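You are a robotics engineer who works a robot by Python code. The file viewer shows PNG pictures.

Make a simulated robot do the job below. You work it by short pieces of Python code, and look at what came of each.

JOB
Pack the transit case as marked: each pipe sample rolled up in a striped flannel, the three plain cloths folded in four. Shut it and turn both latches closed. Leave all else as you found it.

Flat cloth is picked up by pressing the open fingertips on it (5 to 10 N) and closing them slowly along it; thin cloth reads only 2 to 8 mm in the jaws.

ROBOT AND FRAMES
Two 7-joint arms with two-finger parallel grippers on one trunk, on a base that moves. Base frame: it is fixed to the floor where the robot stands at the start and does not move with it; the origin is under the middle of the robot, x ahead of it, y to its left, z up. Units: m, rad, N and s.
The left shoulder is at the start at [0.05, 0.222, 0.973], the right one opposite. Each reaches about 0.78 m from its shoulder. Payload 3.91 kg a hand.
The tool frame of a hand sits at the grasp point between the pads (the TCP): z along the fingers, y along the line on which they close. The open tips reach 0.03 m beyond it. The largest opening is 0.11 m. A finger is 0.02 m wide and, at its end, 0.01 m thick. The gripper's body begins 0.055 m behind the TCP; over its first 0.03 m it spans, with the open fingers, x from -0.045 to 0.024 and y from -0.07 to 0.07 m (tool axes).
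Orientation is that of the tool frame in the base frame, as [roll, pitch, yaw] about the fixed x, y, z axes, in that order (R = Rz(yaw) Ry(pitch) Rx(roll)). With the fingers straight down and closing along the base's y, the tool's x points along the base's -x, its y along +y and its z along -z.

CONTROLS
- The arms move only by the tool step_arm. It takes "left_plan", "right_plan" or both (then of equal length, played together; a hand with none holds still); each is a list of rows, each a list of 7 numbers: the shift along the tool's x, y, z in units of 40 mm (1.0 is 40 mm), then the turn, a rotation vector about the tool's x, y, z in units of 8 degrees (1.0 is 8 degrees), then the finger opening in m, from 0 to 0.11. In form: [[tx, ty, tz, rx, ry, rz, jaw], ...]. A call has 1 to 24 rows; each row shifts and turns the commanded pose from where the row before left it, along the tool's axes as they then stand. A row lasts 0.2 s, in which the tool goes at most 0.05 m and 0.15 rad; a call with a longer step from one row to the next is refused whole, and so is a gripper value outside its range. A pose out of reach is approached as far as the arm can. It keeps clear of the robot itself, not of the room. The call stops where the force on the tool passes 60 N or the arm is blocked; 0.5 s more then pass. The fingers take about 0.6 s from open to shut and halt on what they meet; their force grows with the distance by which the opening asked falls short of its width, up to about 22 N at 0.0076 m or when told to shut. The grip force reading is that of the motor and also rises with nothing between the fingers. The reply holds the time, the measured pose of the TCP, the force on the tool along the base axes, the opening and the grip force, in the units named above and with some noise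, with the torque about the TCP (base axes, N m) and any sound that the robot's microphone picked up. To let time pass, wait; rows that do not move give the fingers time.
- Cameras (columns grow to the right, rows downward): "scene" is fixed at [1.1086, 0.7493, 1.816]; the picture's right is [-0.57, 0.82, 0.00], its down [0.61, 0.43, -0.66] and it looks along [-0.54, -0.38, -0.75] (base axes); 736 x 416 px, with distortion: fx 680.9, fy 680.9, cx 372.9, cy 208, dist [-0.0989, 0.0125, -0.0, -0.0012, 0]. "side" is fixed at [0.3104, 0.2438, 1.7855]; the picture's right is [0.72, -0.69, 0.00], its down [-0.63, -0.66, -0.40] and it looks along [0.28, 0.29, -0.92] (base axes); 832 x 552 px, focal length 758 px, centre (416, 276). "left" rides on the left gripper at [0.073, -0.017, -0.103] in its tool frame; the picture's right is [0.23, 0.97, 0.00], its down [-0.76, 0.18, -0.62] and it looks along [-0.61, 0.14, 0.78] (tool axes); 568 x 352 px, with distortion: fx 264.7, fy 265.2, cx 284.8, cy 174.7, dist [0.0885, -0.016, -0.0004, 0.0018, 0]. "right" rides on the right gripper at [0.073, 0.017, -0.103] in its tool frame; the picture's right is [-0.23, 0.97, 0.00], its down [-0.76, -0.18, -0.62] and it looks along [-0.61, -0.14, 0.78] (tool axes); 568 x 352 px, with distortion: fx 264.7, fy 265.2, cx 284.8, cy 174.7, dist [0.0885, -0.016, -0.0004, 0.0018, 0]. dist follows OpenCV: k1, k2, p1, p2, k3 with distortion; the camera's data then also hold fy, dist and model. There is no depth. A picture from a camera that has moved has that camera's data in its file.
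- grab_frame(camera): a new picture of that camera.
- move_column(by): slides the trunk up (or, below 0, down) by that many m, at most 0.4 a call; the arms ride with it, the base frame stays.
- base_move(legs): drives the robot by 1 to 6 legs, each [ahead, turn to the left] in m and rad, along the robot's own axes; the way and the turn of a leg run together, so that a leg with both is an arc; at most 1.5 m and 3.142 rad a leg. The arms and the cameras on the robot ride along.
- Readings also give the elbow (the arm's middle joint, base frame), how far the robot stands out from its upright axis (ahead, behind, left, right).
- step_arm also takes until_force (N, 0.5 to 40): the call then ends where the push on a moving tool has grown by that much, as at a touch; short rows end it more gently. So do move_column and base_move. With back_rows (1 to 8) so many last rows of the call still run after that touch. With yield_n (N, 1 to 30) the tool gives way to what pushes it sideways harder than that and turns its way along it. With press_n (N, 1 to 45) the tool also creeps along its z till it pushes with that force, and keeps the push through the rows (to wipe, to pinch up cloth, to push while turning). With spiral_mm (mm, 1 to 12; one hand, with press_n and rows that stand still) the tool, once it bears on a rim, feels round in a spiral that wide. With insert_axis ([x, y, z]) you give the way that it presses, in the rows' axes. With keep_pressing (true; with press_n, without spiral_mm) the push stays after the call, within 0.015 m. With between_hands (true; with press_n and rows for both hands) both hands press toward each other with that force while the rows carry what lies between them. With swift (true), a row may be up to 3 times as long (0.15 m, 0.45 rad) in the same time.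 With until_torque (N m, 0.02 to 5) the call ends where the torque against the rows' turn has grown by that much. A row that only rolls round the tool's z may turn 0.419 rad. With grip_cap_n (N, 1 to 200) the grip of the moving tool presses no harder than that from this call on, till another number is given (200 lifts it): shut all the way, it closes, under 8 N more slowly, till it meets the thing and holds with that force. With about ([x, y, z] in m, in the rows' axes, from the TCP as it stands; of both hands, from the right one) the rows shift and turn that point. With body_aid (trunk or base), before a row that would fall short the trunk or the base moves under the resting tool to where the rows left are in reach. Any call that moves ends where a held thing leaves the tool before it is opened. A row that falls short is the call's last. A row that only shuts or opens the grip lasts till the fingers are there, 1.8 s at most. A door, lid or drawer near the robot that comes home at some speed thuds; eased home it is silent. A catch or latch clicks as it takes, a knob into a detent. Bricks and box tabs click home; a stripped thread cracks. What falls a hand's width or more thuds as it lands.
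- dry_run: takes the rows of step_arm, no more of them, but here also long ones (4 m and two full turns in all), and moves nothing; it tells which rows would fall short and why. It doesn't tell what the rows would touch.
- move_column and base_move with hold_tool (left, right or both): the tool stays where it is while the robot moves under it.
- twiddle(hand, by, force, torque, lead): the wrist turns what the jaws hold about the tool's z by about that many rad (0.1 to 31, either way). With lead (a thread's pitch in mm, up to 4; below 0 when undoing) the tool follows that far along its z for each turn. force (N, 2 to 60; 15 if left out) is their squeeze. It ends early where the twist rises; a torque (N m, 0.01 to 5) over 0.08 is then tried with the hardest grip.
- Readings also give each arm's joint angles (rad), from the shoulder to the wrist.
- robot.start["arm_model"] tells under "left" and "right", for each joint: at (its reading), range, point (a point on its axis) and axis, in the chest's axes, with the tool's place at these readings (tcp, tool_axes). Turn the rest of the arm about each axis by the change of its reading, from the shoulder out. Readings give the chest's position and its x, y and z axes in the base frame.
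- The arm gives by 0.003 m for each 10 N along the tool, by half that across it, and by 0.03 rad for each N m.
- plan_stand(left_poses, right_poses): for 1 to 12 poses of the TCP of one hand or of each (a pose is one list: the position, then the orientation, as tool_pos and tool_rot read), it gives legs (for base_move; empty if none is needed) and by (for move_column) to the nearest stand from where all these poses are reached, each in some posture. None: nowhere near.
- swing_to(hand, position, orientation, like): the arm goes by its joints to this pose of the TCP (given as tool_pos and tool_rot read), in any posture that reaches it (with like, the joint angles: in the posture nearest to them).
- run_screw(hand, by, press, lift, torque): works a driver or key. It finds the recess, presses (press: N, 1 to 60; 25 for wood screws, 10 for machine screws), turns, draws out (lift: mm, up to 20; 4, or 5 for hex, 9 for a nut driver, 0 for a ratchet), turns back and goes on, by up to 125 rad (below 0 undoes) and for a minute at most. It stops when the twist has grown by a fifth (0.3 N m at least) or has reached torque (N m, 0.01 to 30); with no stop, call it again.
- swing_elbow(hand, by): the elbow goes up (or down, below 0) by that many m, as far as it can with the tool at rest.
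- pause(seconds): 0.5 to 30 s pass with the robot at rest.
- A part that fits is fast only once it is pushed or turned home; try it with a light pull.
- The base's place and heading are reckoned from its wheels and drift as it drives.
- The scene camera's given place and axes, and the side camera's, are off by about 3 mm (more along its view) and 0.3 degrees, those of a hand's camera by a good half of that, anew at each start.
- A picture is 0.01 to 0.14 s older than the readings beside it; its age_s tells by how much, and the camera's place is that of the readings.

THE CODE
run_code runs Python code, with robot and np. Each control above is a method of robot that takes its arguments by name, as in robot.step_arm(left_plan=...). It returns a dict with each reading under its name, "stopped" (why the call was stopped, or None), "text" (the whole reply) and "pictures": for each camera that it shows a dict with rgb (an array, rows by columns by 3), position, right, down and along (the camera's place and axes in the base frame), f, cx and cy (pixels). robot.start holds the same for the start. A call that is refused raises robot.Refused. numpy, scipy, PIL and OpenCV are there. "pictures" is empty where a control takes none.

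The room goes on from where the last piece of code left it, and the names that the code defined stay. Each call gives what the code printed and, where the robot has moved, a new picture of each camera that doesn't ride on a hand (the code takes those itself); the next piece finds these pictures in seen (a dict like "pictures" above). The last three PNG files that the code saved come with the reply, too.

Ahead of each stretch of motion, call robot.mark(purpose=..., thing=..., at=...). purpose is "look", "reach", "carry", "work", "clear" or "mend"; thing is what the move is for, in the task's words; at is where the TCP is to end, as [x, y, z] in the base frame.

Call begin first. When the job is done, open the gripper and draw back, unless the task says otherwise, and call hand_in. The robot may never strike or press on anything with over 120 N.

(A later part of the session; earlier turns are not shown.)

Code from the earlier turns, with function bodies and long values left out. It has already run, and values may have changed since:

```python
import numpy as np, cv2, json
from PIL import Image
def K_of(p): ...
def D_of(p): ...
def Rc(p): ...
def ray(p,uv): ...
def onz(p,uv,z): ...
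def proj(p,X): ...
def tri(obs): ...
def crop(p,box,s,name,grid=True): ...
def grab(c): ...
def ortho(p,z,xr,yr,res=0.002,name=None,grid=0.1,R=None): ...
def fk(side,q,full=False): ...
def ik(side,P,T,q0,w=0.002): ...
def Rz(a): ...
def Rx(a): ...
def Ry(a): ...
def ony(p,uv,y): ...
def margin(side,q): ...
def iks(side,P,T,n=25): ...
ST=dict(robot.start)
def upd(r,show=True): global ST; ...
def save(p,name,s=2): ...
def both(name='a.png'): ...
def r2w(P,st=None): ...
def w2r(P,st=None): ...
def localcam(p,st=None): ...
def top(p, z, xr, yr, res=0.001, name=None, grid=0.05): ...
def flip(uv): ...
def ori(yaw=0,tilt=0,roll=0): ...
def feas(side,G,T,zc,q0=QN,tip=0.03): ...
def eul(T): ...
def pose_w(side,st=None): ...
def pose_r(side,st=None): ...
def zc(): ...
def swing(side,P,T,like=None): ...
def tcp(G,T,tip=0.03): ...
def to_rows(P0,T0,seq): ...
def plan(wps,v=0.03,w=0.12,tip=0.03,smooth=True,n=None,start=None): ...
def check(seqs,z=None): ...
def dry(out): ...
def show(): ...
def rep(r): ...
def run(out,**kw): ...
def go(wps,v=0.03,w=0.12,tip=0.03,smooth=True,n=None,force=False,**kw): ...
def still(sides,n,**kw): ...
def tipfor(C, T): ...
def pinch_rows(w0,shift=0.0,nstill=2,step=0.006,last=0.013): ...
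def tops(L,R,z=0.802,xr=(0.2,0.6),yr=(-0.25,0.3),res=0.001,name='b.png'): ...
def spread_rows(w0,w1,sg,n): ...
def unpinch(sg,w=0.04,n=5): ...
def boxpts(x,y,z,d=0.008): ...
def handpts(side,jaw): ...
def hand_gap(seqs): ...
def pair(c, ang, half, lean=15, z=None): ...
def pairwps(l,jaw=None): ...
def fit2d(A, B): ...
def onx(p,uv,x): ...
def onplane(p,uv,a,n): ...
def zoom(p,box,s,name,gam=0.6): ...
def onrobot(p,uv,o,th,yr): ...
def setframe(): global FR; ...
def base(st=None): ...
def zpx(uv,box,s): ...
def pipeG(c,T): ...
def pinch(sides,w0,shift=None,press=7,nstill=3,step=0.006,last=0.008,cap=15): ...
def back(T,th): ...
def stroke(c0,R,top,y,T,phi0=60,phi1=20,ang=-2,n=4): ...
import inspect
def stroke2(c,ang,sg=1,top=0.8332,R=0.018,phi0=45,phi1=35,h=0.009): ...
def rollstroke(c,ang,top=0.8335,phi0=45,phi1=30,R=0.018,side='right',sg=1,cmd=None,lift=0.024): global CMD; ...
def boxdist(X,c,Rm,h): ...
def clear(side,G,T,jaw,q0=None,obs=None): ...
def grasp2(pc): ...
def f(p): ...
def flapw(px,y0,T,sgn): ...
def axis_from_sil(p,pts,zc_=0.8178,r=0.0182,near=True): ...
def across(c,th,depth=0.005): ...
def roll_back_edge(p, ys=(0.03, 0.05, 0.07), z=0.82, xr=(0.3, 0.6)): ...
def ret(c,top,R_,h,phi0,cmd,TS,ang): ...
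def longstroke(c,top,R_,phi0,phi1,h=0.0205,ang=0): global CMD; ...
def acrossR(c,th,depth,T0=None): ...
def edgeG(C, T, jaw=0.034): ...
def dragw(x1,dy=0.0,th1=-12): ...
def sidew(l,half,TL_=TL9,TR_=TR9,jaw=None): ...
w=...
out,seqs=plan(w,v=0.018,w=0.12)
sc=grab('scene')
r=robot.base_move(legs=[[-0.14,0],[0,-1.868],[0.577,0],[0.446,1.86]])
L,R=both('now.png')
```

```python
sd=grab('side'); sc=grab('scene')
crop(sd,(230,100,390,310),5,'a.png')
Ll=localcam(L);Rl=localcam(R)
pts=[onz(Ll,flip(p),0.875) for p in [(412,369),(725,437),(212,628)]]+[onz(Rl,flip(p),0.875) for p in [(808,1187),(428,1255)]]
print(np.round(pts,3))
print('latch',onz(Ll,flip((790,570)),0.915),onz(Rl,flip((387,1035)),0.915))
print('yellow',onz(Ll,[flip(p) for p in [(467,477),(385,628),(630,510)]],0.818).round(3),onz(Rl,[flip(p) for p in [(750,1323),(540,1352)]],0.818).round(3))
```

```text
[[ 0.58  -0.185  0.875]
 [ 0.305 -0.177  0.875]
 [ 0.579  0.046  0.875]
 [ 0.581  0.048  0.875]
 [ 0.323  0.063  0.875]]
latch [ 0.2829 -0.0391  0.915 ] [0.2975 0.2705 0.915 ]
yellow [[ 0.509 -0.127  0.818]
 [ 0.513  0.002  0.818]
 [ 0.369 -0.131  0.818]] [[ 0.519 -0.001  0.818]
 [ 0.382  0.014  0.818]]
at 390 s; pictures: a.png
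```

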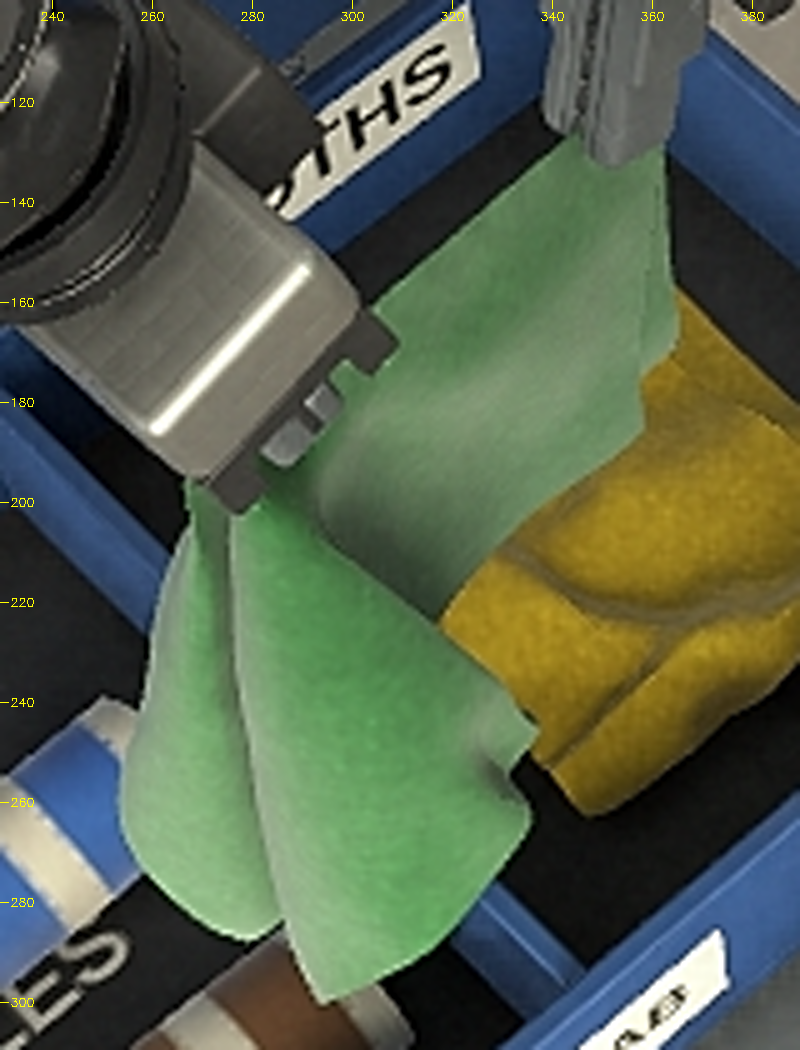

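```python
robot.mark(purpose='carry',thing='green cloth folded in four',at=r2w([0.392,-0.13,0.865]).tolist())
h=0.051
w=pairwps([((0.47,-0.04,1.04),89,h,15),((0.518,-0.055,0.985),88,h,15),((0.522,-0.055,0.952),88,h,15),((0.492,-0.063,0.928),88,h,15),((0.455,-0.069,0.895),88,h,15)])
out,seqs=plan(w,v=0.016); print(check(seqs),hand_gap(seqs).min(),len(out['left']))
go(w,v=0.016)
L,R=both('now.png')
sd=grab('side'); crop(sd,(220,100,430,300),5,'a.png')
```

```text
{'left': (np.float64(0.0), np.float64(0.45), array([ 1.26,  0.31, -1.51,  1.47,  1.4 , -1.27, -0.47])), 'right': (np.float64(0.0), np.float64(0.63), array([ 1.43,  0.71, -1.75,  1.69,  1.58, -1.1 , -0.58]))} 0.042 18
t 394.2 stopped None zc 1.219 ["left joints allow a turn about the tool's z of: [2.443, -3.491]", "right joints allow a turn about the tool's z of: [3.491, -2.269]"]
   left tip [ 0.4566 -0.0184  0.8955] z-axis [-0.01 -0.26 -0.97] y-axis [ 1.   -0.03  0.  ] F [ 0.6 -1.6  0.1] jaw 0.0019 13.0 q [ 1.25  0.31 -1.5   1.47  1.39 -1.28 -0.46]
   right tip [ 0.4527 -0.12    0.895 ] z-axis [ 0.02  0.26 -0.97] y-axis [-1.    0.04 -0.01] F [ 1.3 -0.9  0.3] jaw 0.0021 13.9 q [ 1.43  0.71 -1.75  1.7   1.57 -1.09 -0.58]
at 394 s; pictures: scene, side, now.png, a.png
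```

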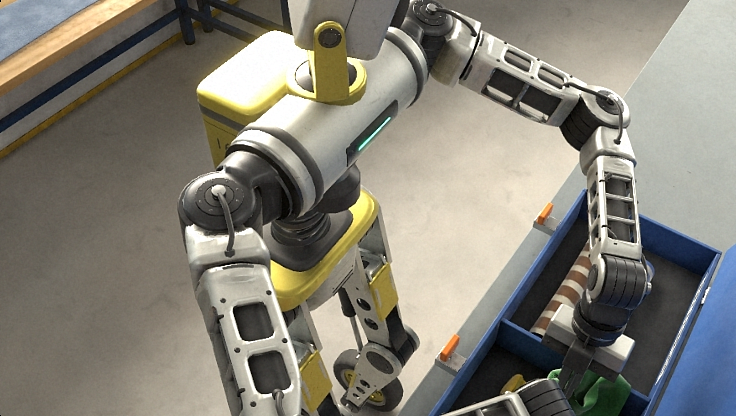

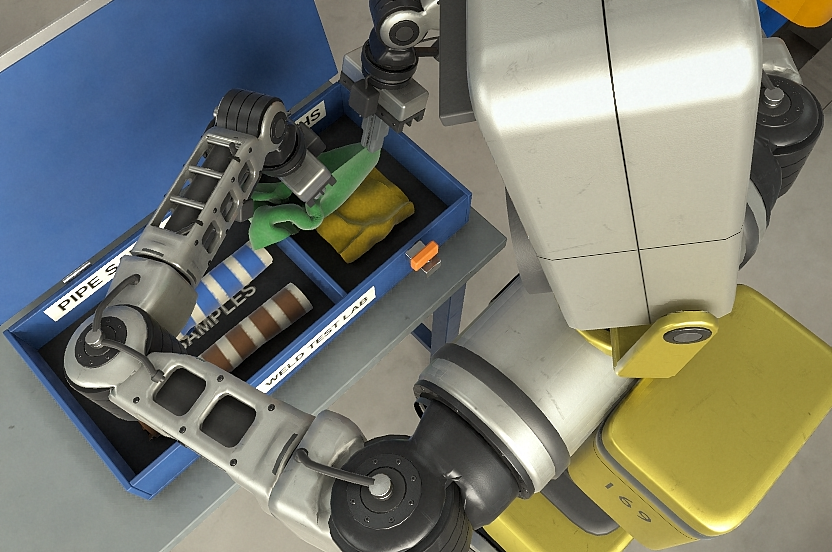

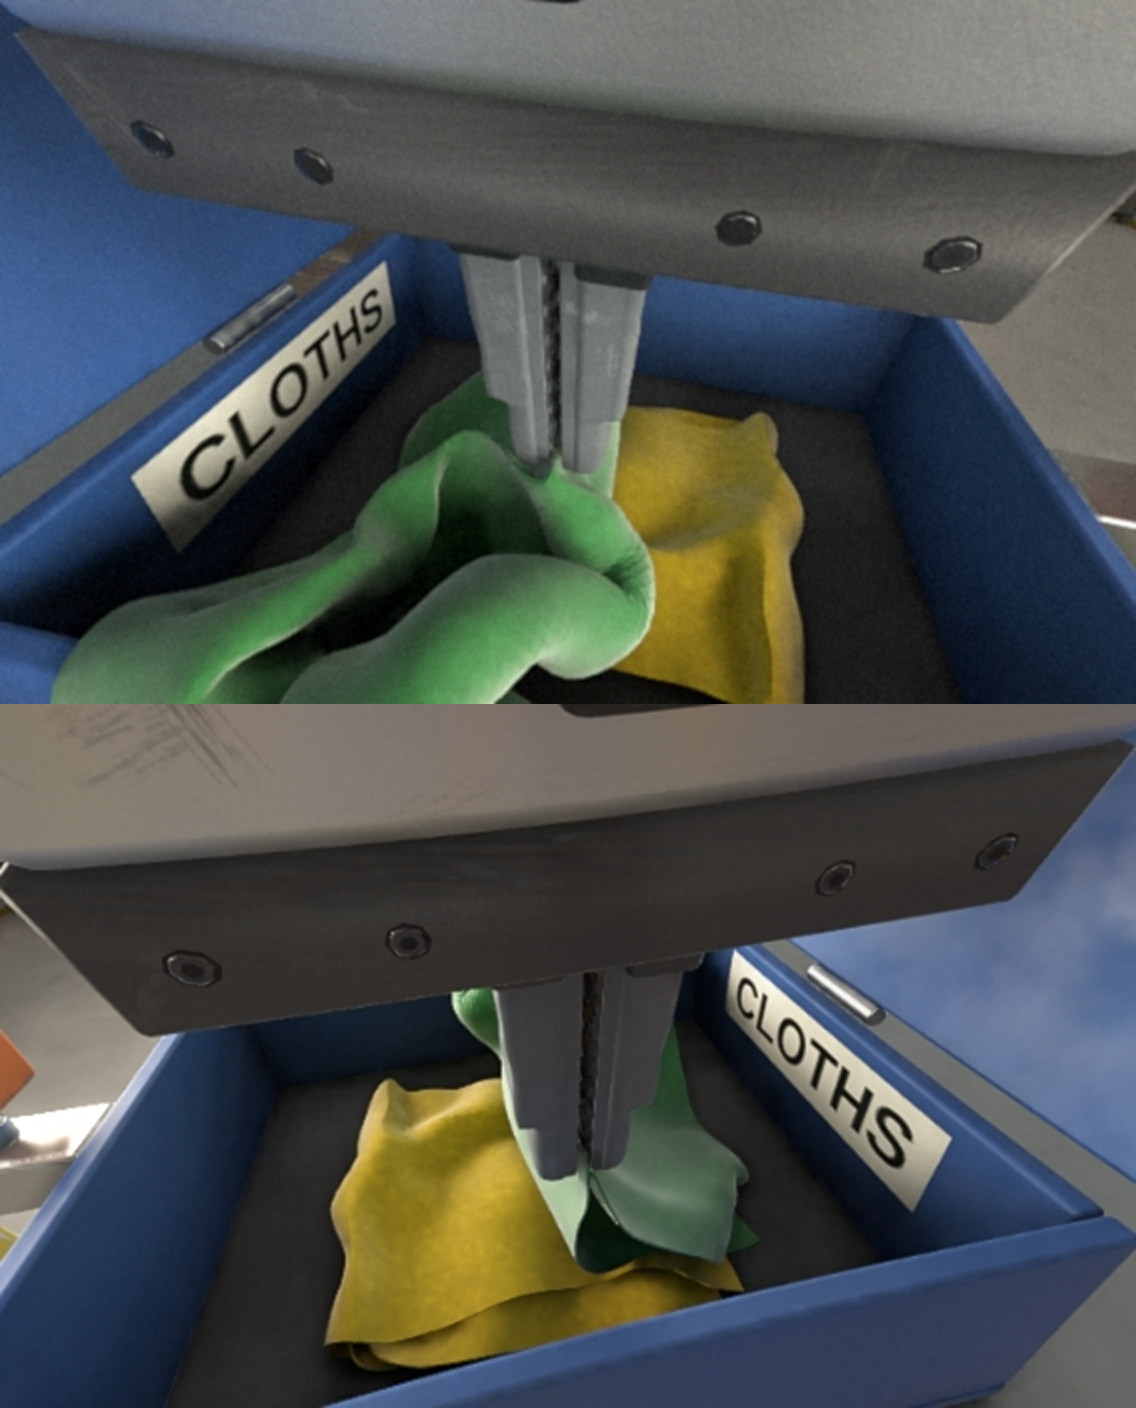

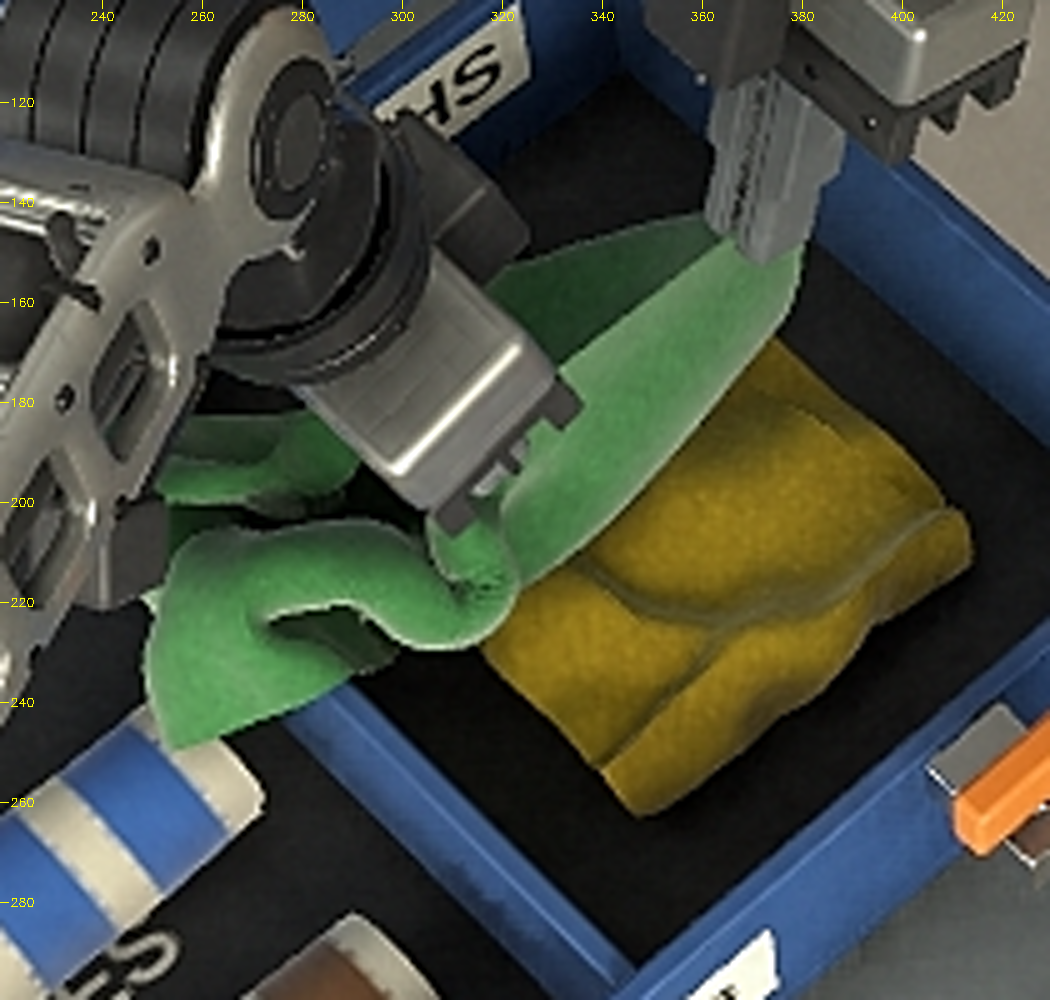

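```python
robot.mark(purpose='mend',thing='green cloth that came partly unfolded',at=r2w([0.40,-0.06,1.12]).tolist())
w=pairwps([((0.462,-0.064,0.95),88,h,15),((0.445,-0.045,1.03),89,h,15),((0.42,-0.02,1.09),90,h,15)])
out,seqs=plan(w,v=0.02); print(check(seqs),hand_gap(seqs).min(),len(out['left']))
go(w,v=0.02)
L,R=both('now.png')
sd=grab('side'); crop(sd,(200,60,410,320),4,'a.png')
sc=grab('scene'); crop(sc,(480,250,640,416),6,'b.png')
```

```text
{'left': (np.float64(0.0), np.float64(0.4), array([ 1.56,  0.49, -1.28,  1.77,  1.69, -1.6 , -0.28])), 'right': (np.float64(0.0), np.float64(0.58), array([ 1.78,  0.65, -1.55,  1.82,  1.87, -1.42, -0.39]))} 0.042 11
t 397.1 stopped None zc 1.22 ["left joints allow a turn about the tool's z of: [2.618, -3.316]", "right joints allow a turn about the tool's z of: [3.84, -2.618]"]
   left tip [0.4195 0.0314 1.0898] z-axis [ 0.   -0.26 -0.97] y-axis [ 1. -0.  0.] F [ 1.4 -3.  -1.4] jaw 0.0019 13.1 q [ 1.55  0.5  -1.27  1.77  1.69 -1.6  -0.28]
   right tip [ 0.4214 -0.0701  1.0904] z-axis [-0.01  0.26 -0.97] y-axis [-1.   -0.    0.01] F [ 1.4 -2.3 -1.3] jaw 0.0021 13.5 q [ 1.77  0.64 -1.55  1.8   1.87 -1.44 -0.39]
at 398 s; pictures: scene, side, now.png, a.png, b.png
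```

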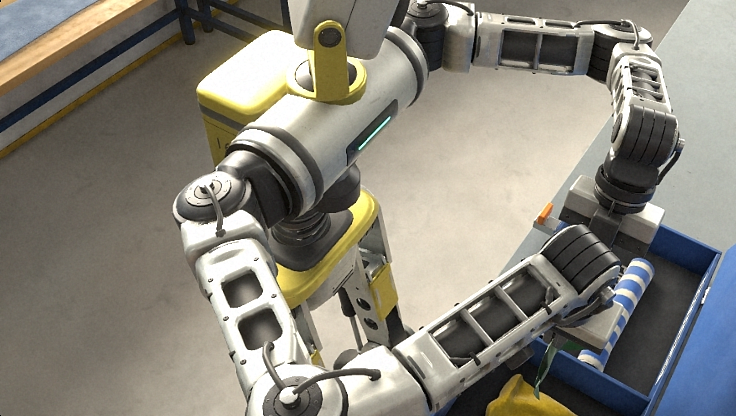

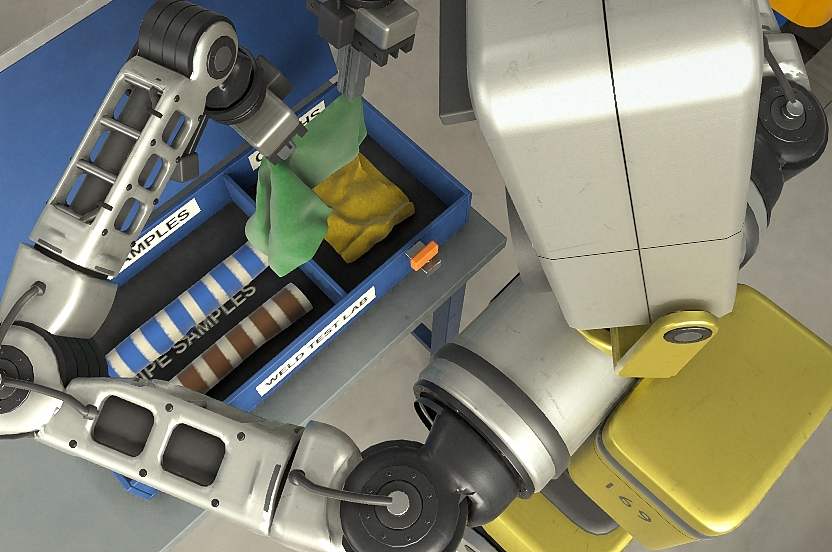

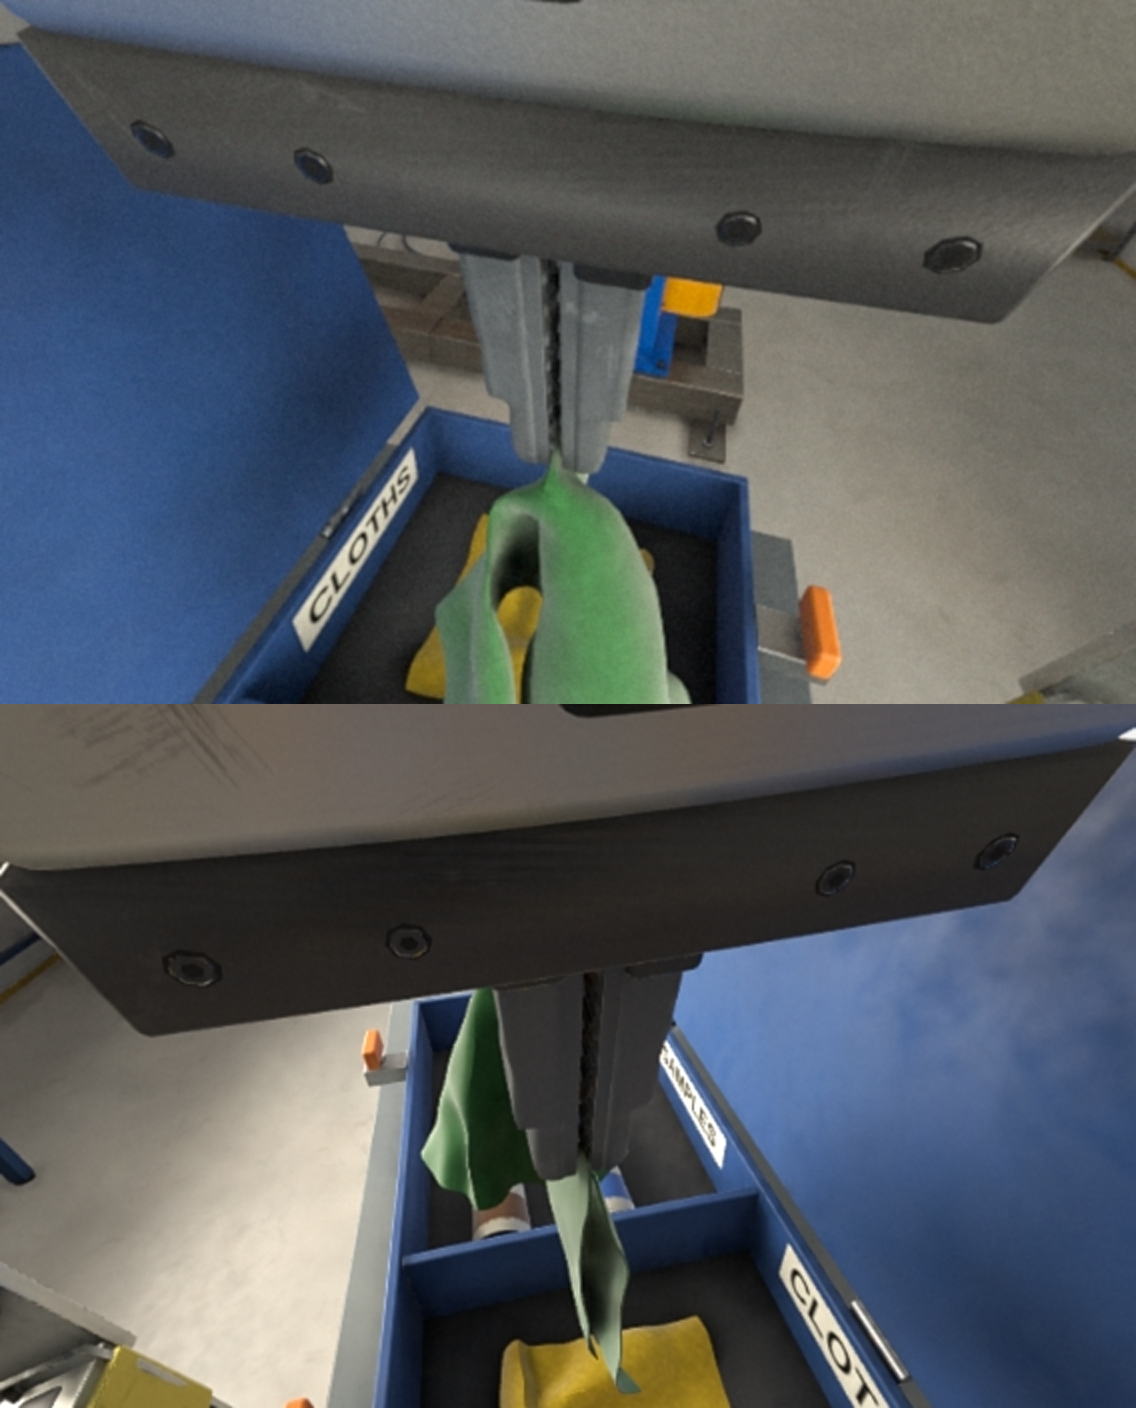

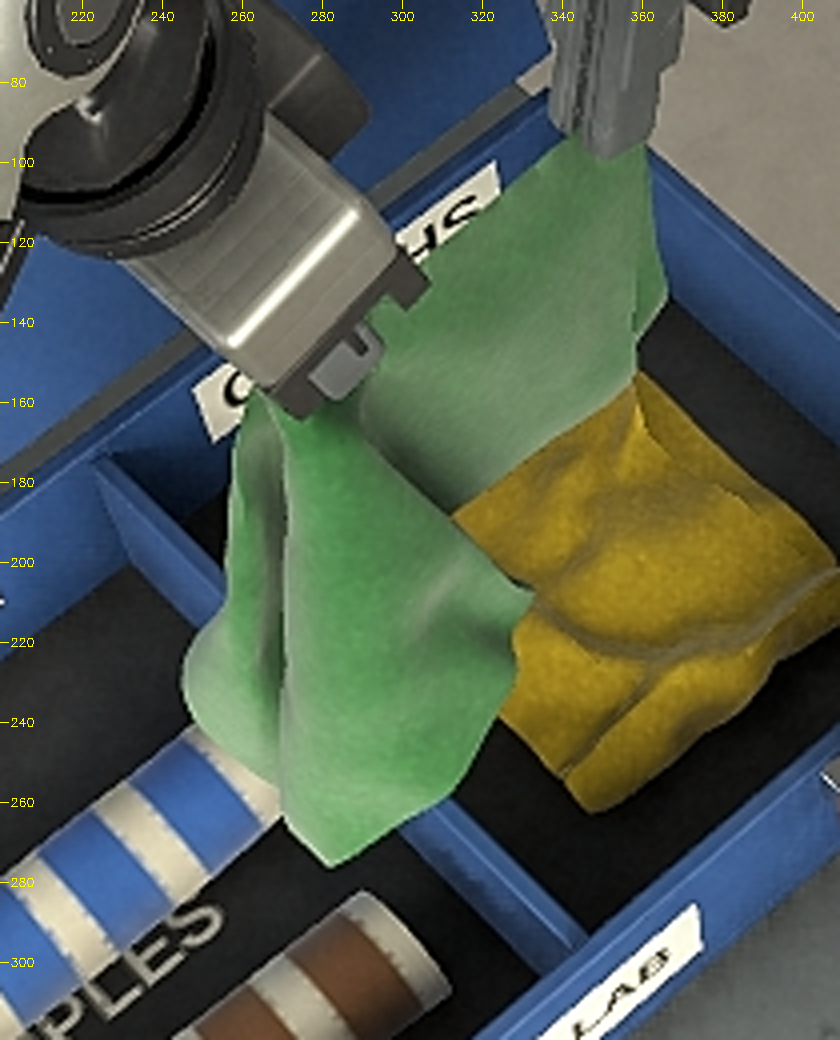

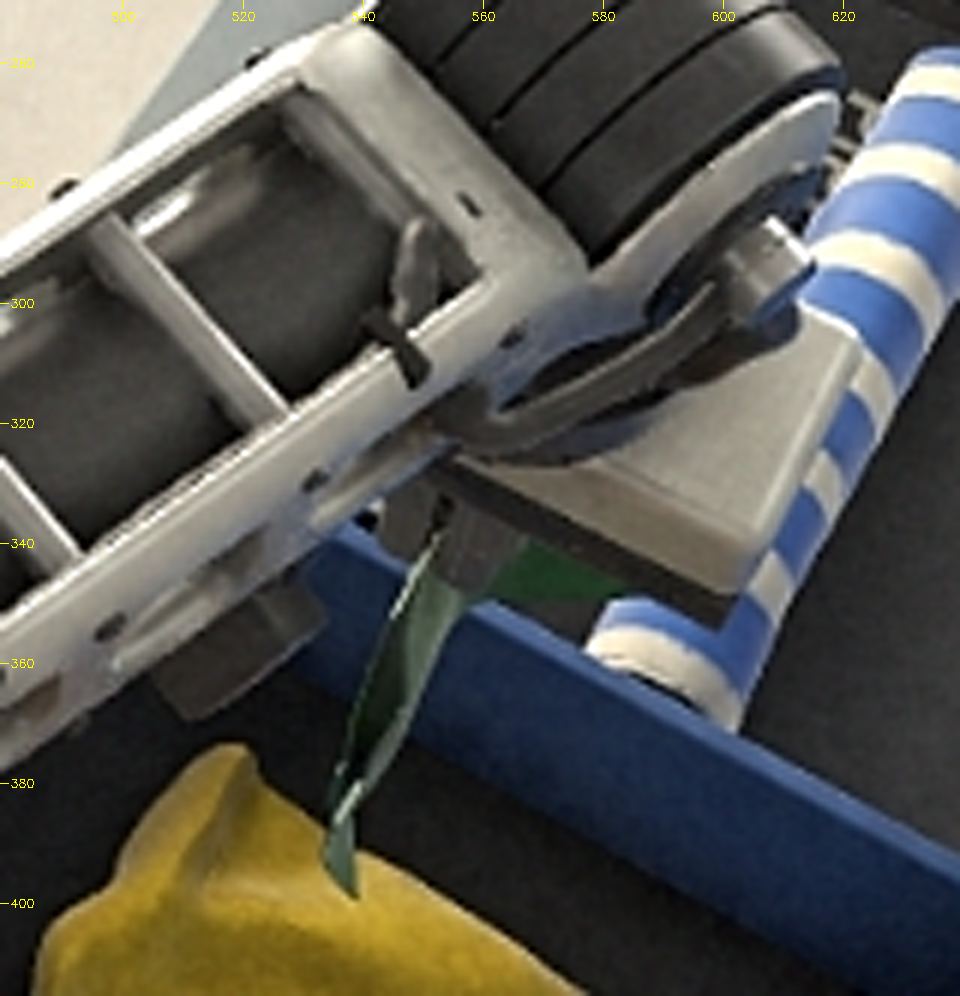

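```python
robot.mark(purpose='mend',thing='green cloth that came partly unfolded',at=[-0.2,0.72,1.12])
r=robot.base_move(legs=[[-0.13,0],[0,1.66],[0.538,0],[0.42,-1.682]]); upd(r,False); print(r['stopped'],r['t'],r['robot x, y, heading'])
setframe(); show()
L,R=both('now.png')
```

```text
None 410.7 [-0.285, 0.3979, 1.659]
   left tip [0.4205 0.0313 1.0892] z-axis [-0.   -0.26 -0.97] y-axis [ 1. -0. -0.] F [ 1.  -1.9 -1. ] jaw 0.0019 13.0 q [ 1.55  0.5  -1.27  1.77  1.69 -1.6  -0.29]
   right tip [ 0.4221 -0.0703  1.0898] z-axis [-0.01  0.26 -0.97] y-axis [-1.   -0.    0.01] F [ 0.1 -1.8 -1.8] jaw 0.0019 13.1 q [ 1.77  0.64 -1.55  1.8   1.87 -1.44 -0.39]
at 411 s; pictures: scene, side, now.png
```

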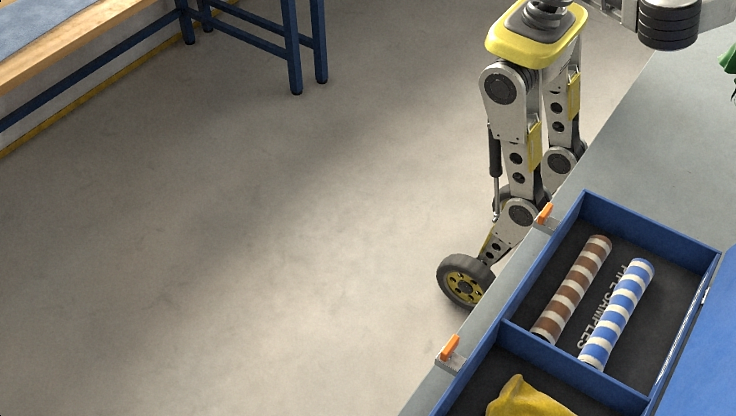

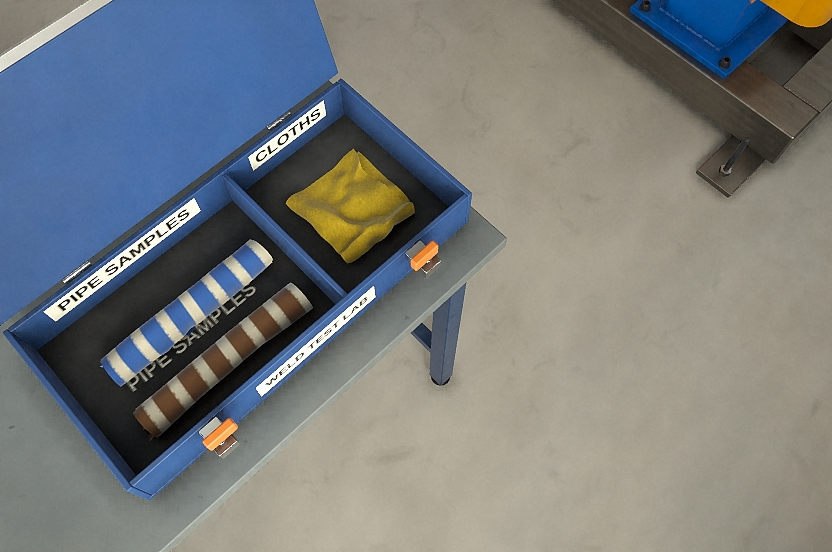

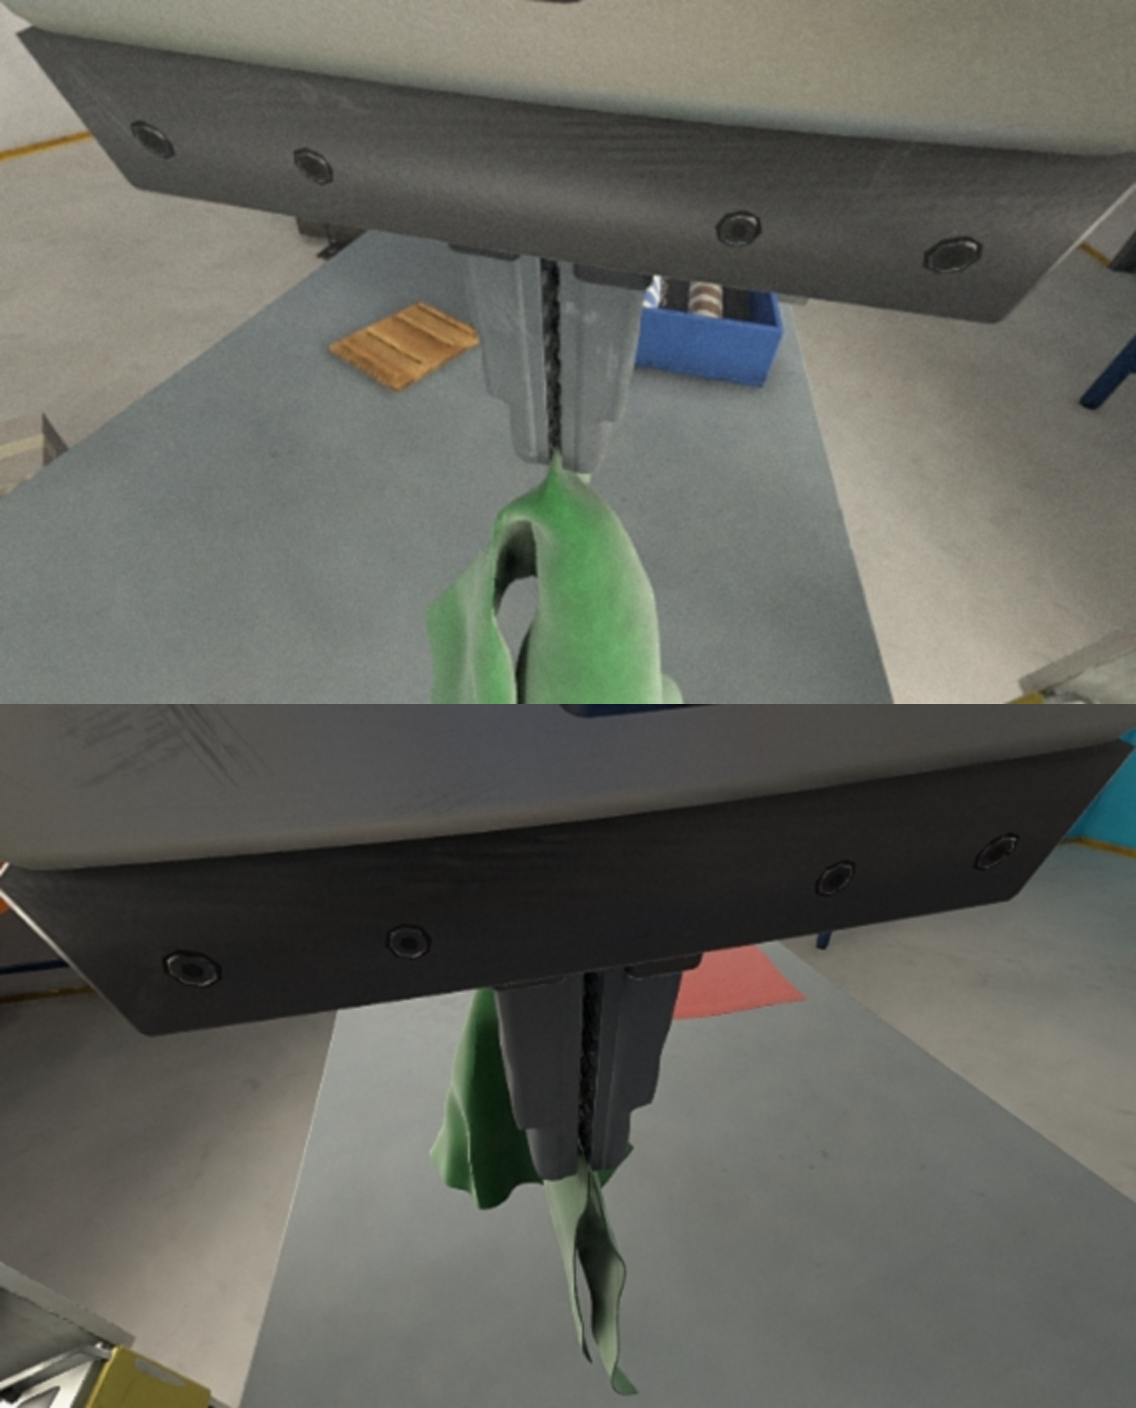

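```python
Ll=localcam(L);Rl=localcam(R)
print('case foot',onz(Ll,flip((763,386)),0.8),'edge',onz(Ll,[flip((850,545)),flip((893,700))],0.8).round(3),onz(Rl,[flip((337,1012)),flip((243,1400))],0.8).round(3),'red',onz(Rl,flip((805,999)),0.8))
robot.mark(purpose='mend',thing='green cloth that came partly unfolded',at=r2w([0.43,0.2,1.05]).tolist())
run({'left':[[0,0,0,0,0,0,0.012],[0,0,0,0,0,0,0.03]]})
w={'left':[([0.425,0.09,1.09],ori(-90,20),0.07),([0.43,0.17,1.01],ori(-90,35),0.10)],'right':[([0.425,-0.055,1.105],ori(90,10)),([0.43,-0.03,1.118],ori(90,5))]}
out,seqs=plan(w,v=0.025); print(check(seqs),hand_gap(seqs).min())
go(w,v=0.025)
L,R=both('now.png')
```

```text
case foot [ 0.2548 -0.3989  0.8   ] edge [[ 0.2   -0.196  0.8  ]
 [ 0.198 -0.077  0.8  ]] [[0.202 0.557 0.8  ]
 [0.203 0.038 0.8  ]] red [0.842  0.3772 0.8   ]
t 411.6 stopped None zc 1.22 ["left joints allow a turn about the tool's z of: [2.618, -3.316]"]
   left tip [0.4204 0.0312 1.0894] z-axis [-0.   -0.26 -0.97] y-axis [ 1. -0. -0.] F [ 0.9 -0.9 -1. ] jaw 0.0299 0.0 q [ 1.55  0.5  -1.27  1.77  1.69 -1.6  -0.29]
   right tip [ 0.422  -0.0706  1.0899] z-axis [-0.01  0.26 -0.97] y-axis [-1.   -0.    0.01] F [ 0.2 -2.4 -1.9] jaw 0.0019 13.0 q [ 1.77  0.64 -1.55  1.8   1.86 -1.44 -0.39]
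{'left': (np.float64(0.0), np.float64(0.42), array([ 1.16,  1.05, -1.15,  1.83,  1.86, -1.28, -0.89])), 'right': (np.float64(0.0), np.float64(0.42), array([ 1.87,  0.38, -1.57,  1.62,  1.88, -1.58, -0.32]))} 0.061
t 413.8 stopped None zc 1.219 ["left joints allow a turn about the tool's z of: [2.094, -3.84]", "right joints allow a turn about the tool's z of: [3.84, -2.618]"]
   left tip [0.4308 0.1699 1.01  ] z-axis [ 0.   -0.57 -0.82] y-axis [ 1. -0.  0.] F [-0.6 -2.2  0. ] jaw 0.0998 0.1 q [ 1.16  1.05 -1.14  1.83  1.85 -1.28 -0.89]
   right tip [ 0.4301 -0.0303  1.1179] z-axis [-0.    0.09 -1.  ] y-axis [-1. -0.  0.] F [ 2.1 -0.6 -1.5] jaw 0.0019 13.3 q [ 1.86  0.38 -1.56  1.61  1.88 -1.59 -0.32]
at 414 s; pictures: scene, side, now.png
```

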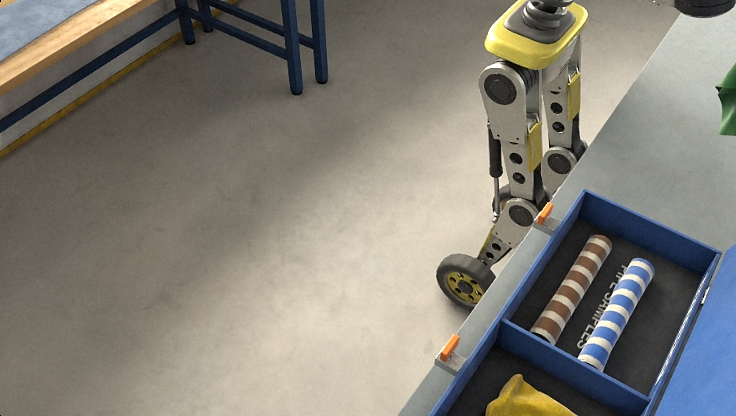

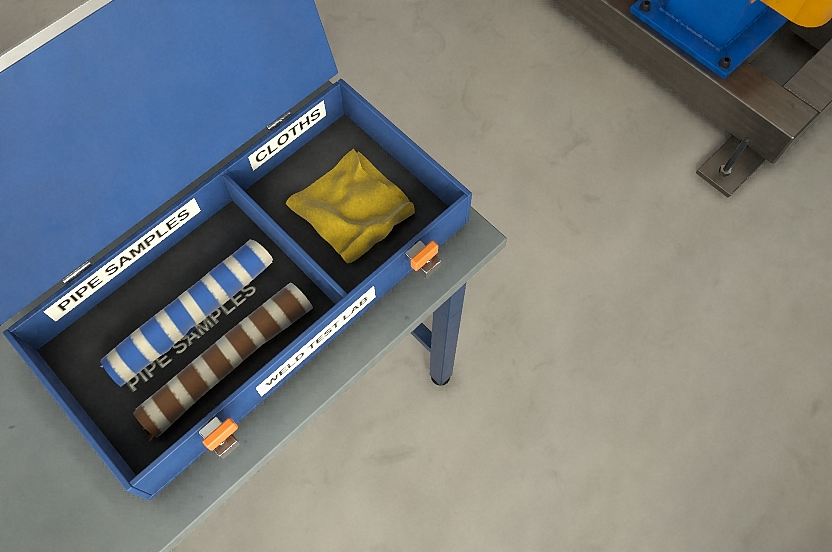

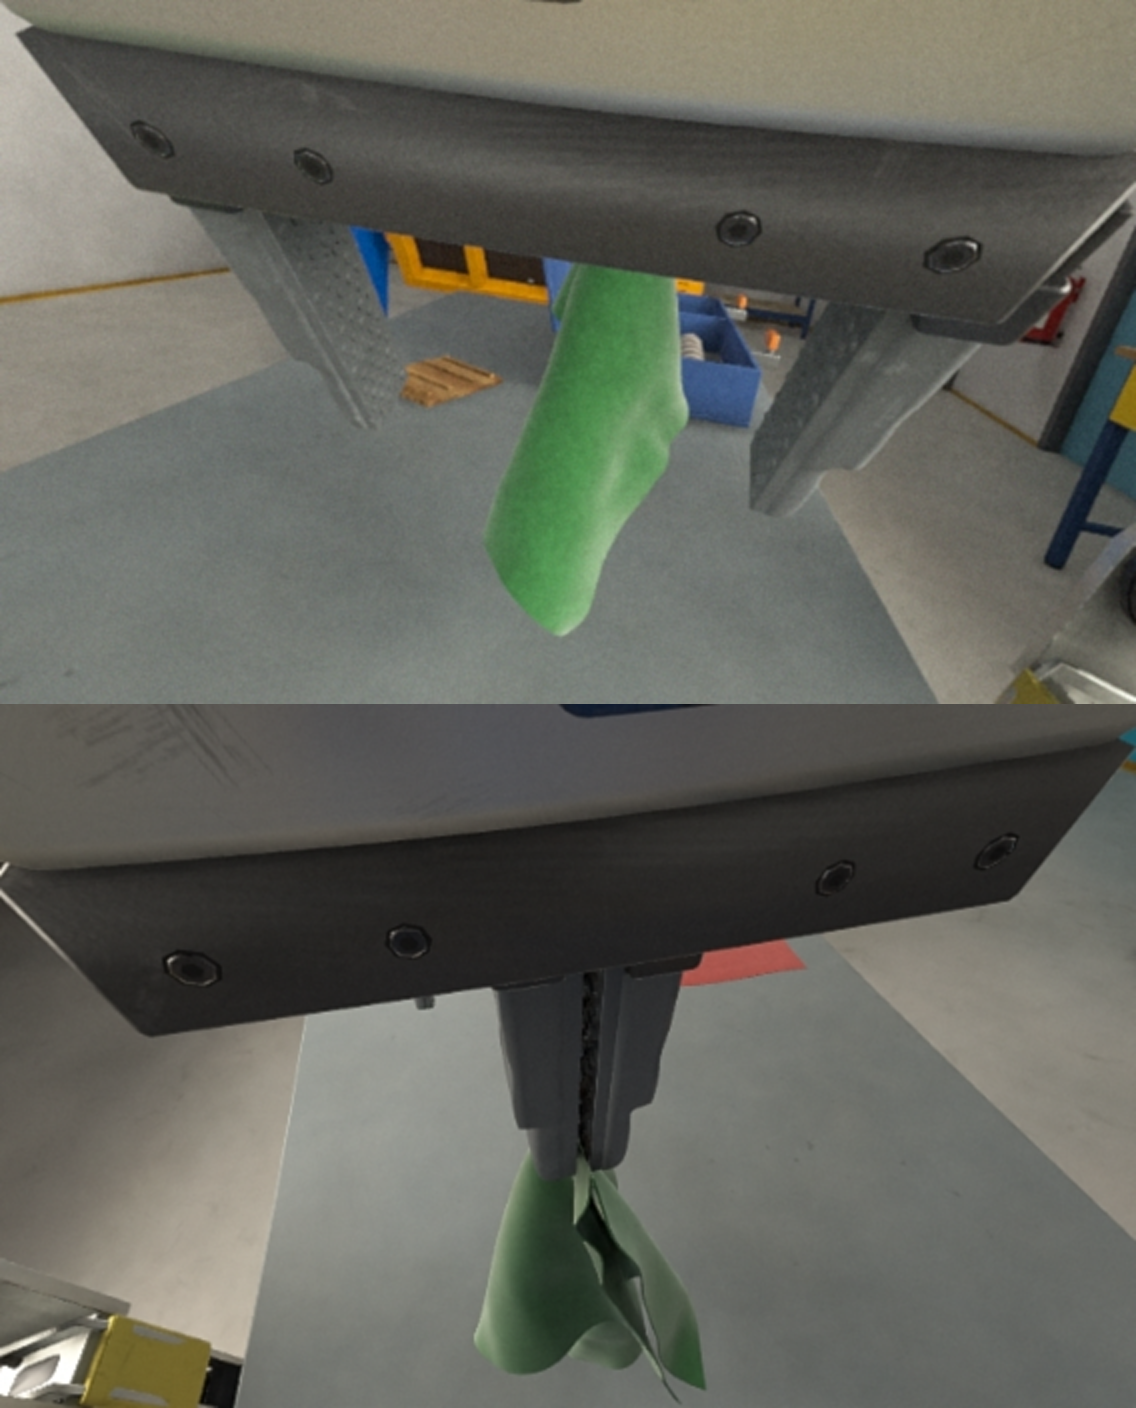

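```python
import inspect
L,R=both('now.png')
```

```text
at 417 s; pictures: now.png
```

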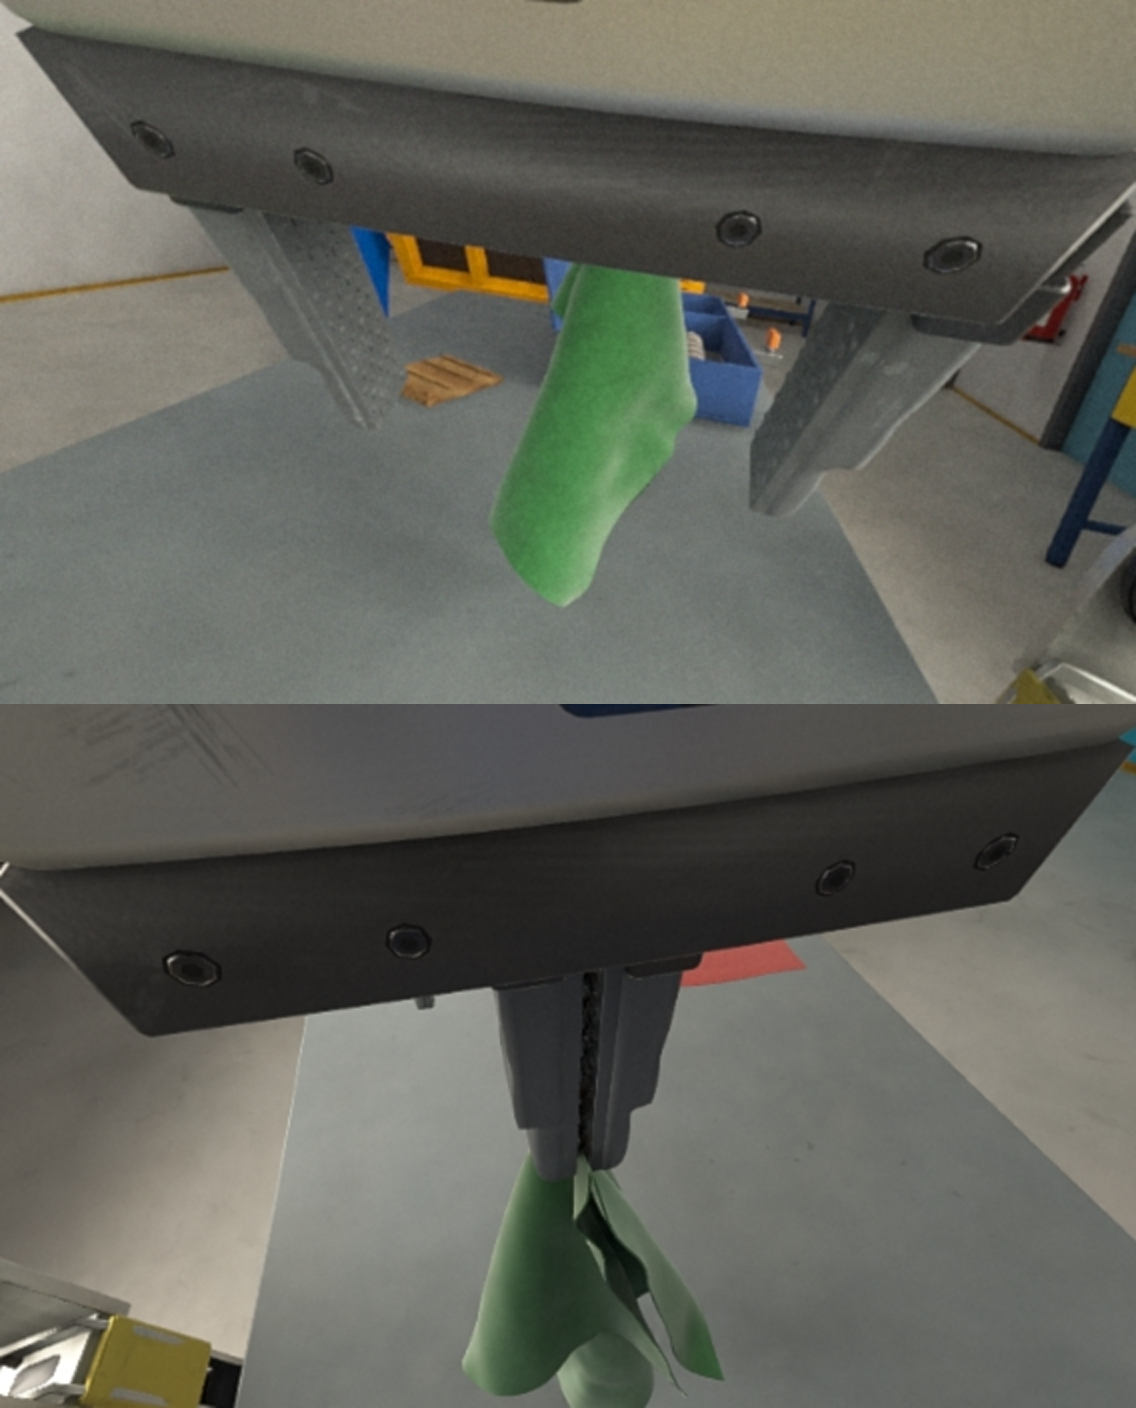

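```python
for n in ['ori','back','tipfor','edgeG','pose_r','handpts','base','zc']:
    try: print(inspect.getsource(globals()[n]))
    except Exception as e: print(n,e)
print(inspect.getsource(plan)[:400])
show()
S=grab('scene');D=grab('side')
Image.fromarray(cv2.resize(S['rgb'],None,fx=2,fy=2,interpolation=cv2.INTER_CUBIC)).save('s.png')
Image.fromarray(cv2.resize(D['rgb'],None,fx=1.5,fy=1.5,interpolation=cv2.INTER_CUBIC)).save('d.png')
zoom(R,(190,200,400,352),5,'rz.png')
```

```text
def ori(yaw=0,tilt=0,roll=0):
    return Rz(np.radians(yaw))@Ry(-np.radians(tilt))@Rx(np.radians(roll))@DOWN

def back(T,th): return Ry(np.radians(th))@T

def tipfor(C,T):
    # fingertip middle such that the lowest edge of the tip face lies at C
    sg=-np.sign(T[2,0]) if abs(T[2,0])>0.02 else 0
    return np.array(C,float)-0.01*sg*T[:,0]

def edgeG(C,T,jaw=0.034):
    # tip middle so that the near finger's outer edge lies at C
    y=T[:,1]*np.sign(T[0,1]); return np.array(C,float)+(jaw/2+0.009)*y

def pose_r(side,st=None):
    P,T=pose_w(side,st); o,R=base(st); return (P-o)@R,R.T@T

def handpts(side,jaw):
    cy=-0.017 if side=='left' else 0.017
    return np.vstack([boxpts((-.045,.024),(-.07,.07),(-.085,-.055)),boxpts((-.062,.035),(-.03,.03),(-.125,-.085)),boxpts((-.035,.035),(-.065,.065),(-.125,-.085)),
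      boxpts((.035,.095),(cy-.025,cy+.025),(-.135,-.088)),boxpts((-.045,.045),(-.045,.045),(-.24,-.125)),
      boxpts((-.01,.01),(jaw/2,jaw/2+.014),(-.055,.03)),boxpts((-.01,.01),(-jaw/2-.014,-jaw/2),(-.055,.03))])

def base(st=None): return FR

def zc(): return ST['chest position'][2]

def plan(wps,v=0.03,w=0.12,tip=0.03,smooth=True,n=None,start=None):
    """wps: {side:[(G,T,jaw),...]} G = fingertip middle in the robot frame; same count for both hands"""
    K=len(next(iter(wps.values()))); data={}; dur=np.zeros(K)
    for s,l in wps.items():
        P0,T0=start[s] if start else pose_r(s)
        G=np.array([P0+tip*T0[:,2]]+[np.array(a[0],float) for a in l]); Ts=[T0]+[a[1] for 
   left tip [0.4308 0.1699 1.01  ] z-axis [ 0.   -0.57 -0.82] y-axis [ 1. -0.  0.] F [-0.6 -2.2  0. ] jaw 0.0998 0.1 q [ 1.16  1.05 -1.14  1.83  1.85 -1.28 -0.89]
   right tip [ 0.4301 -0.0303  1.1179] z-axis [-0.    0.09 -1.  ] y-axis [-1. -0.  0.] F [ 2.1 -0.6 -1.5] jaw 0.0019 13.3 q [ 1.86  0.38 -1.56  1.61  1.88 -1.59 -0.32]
at 419 s; pictures: s.png, d.png, rz.png
```

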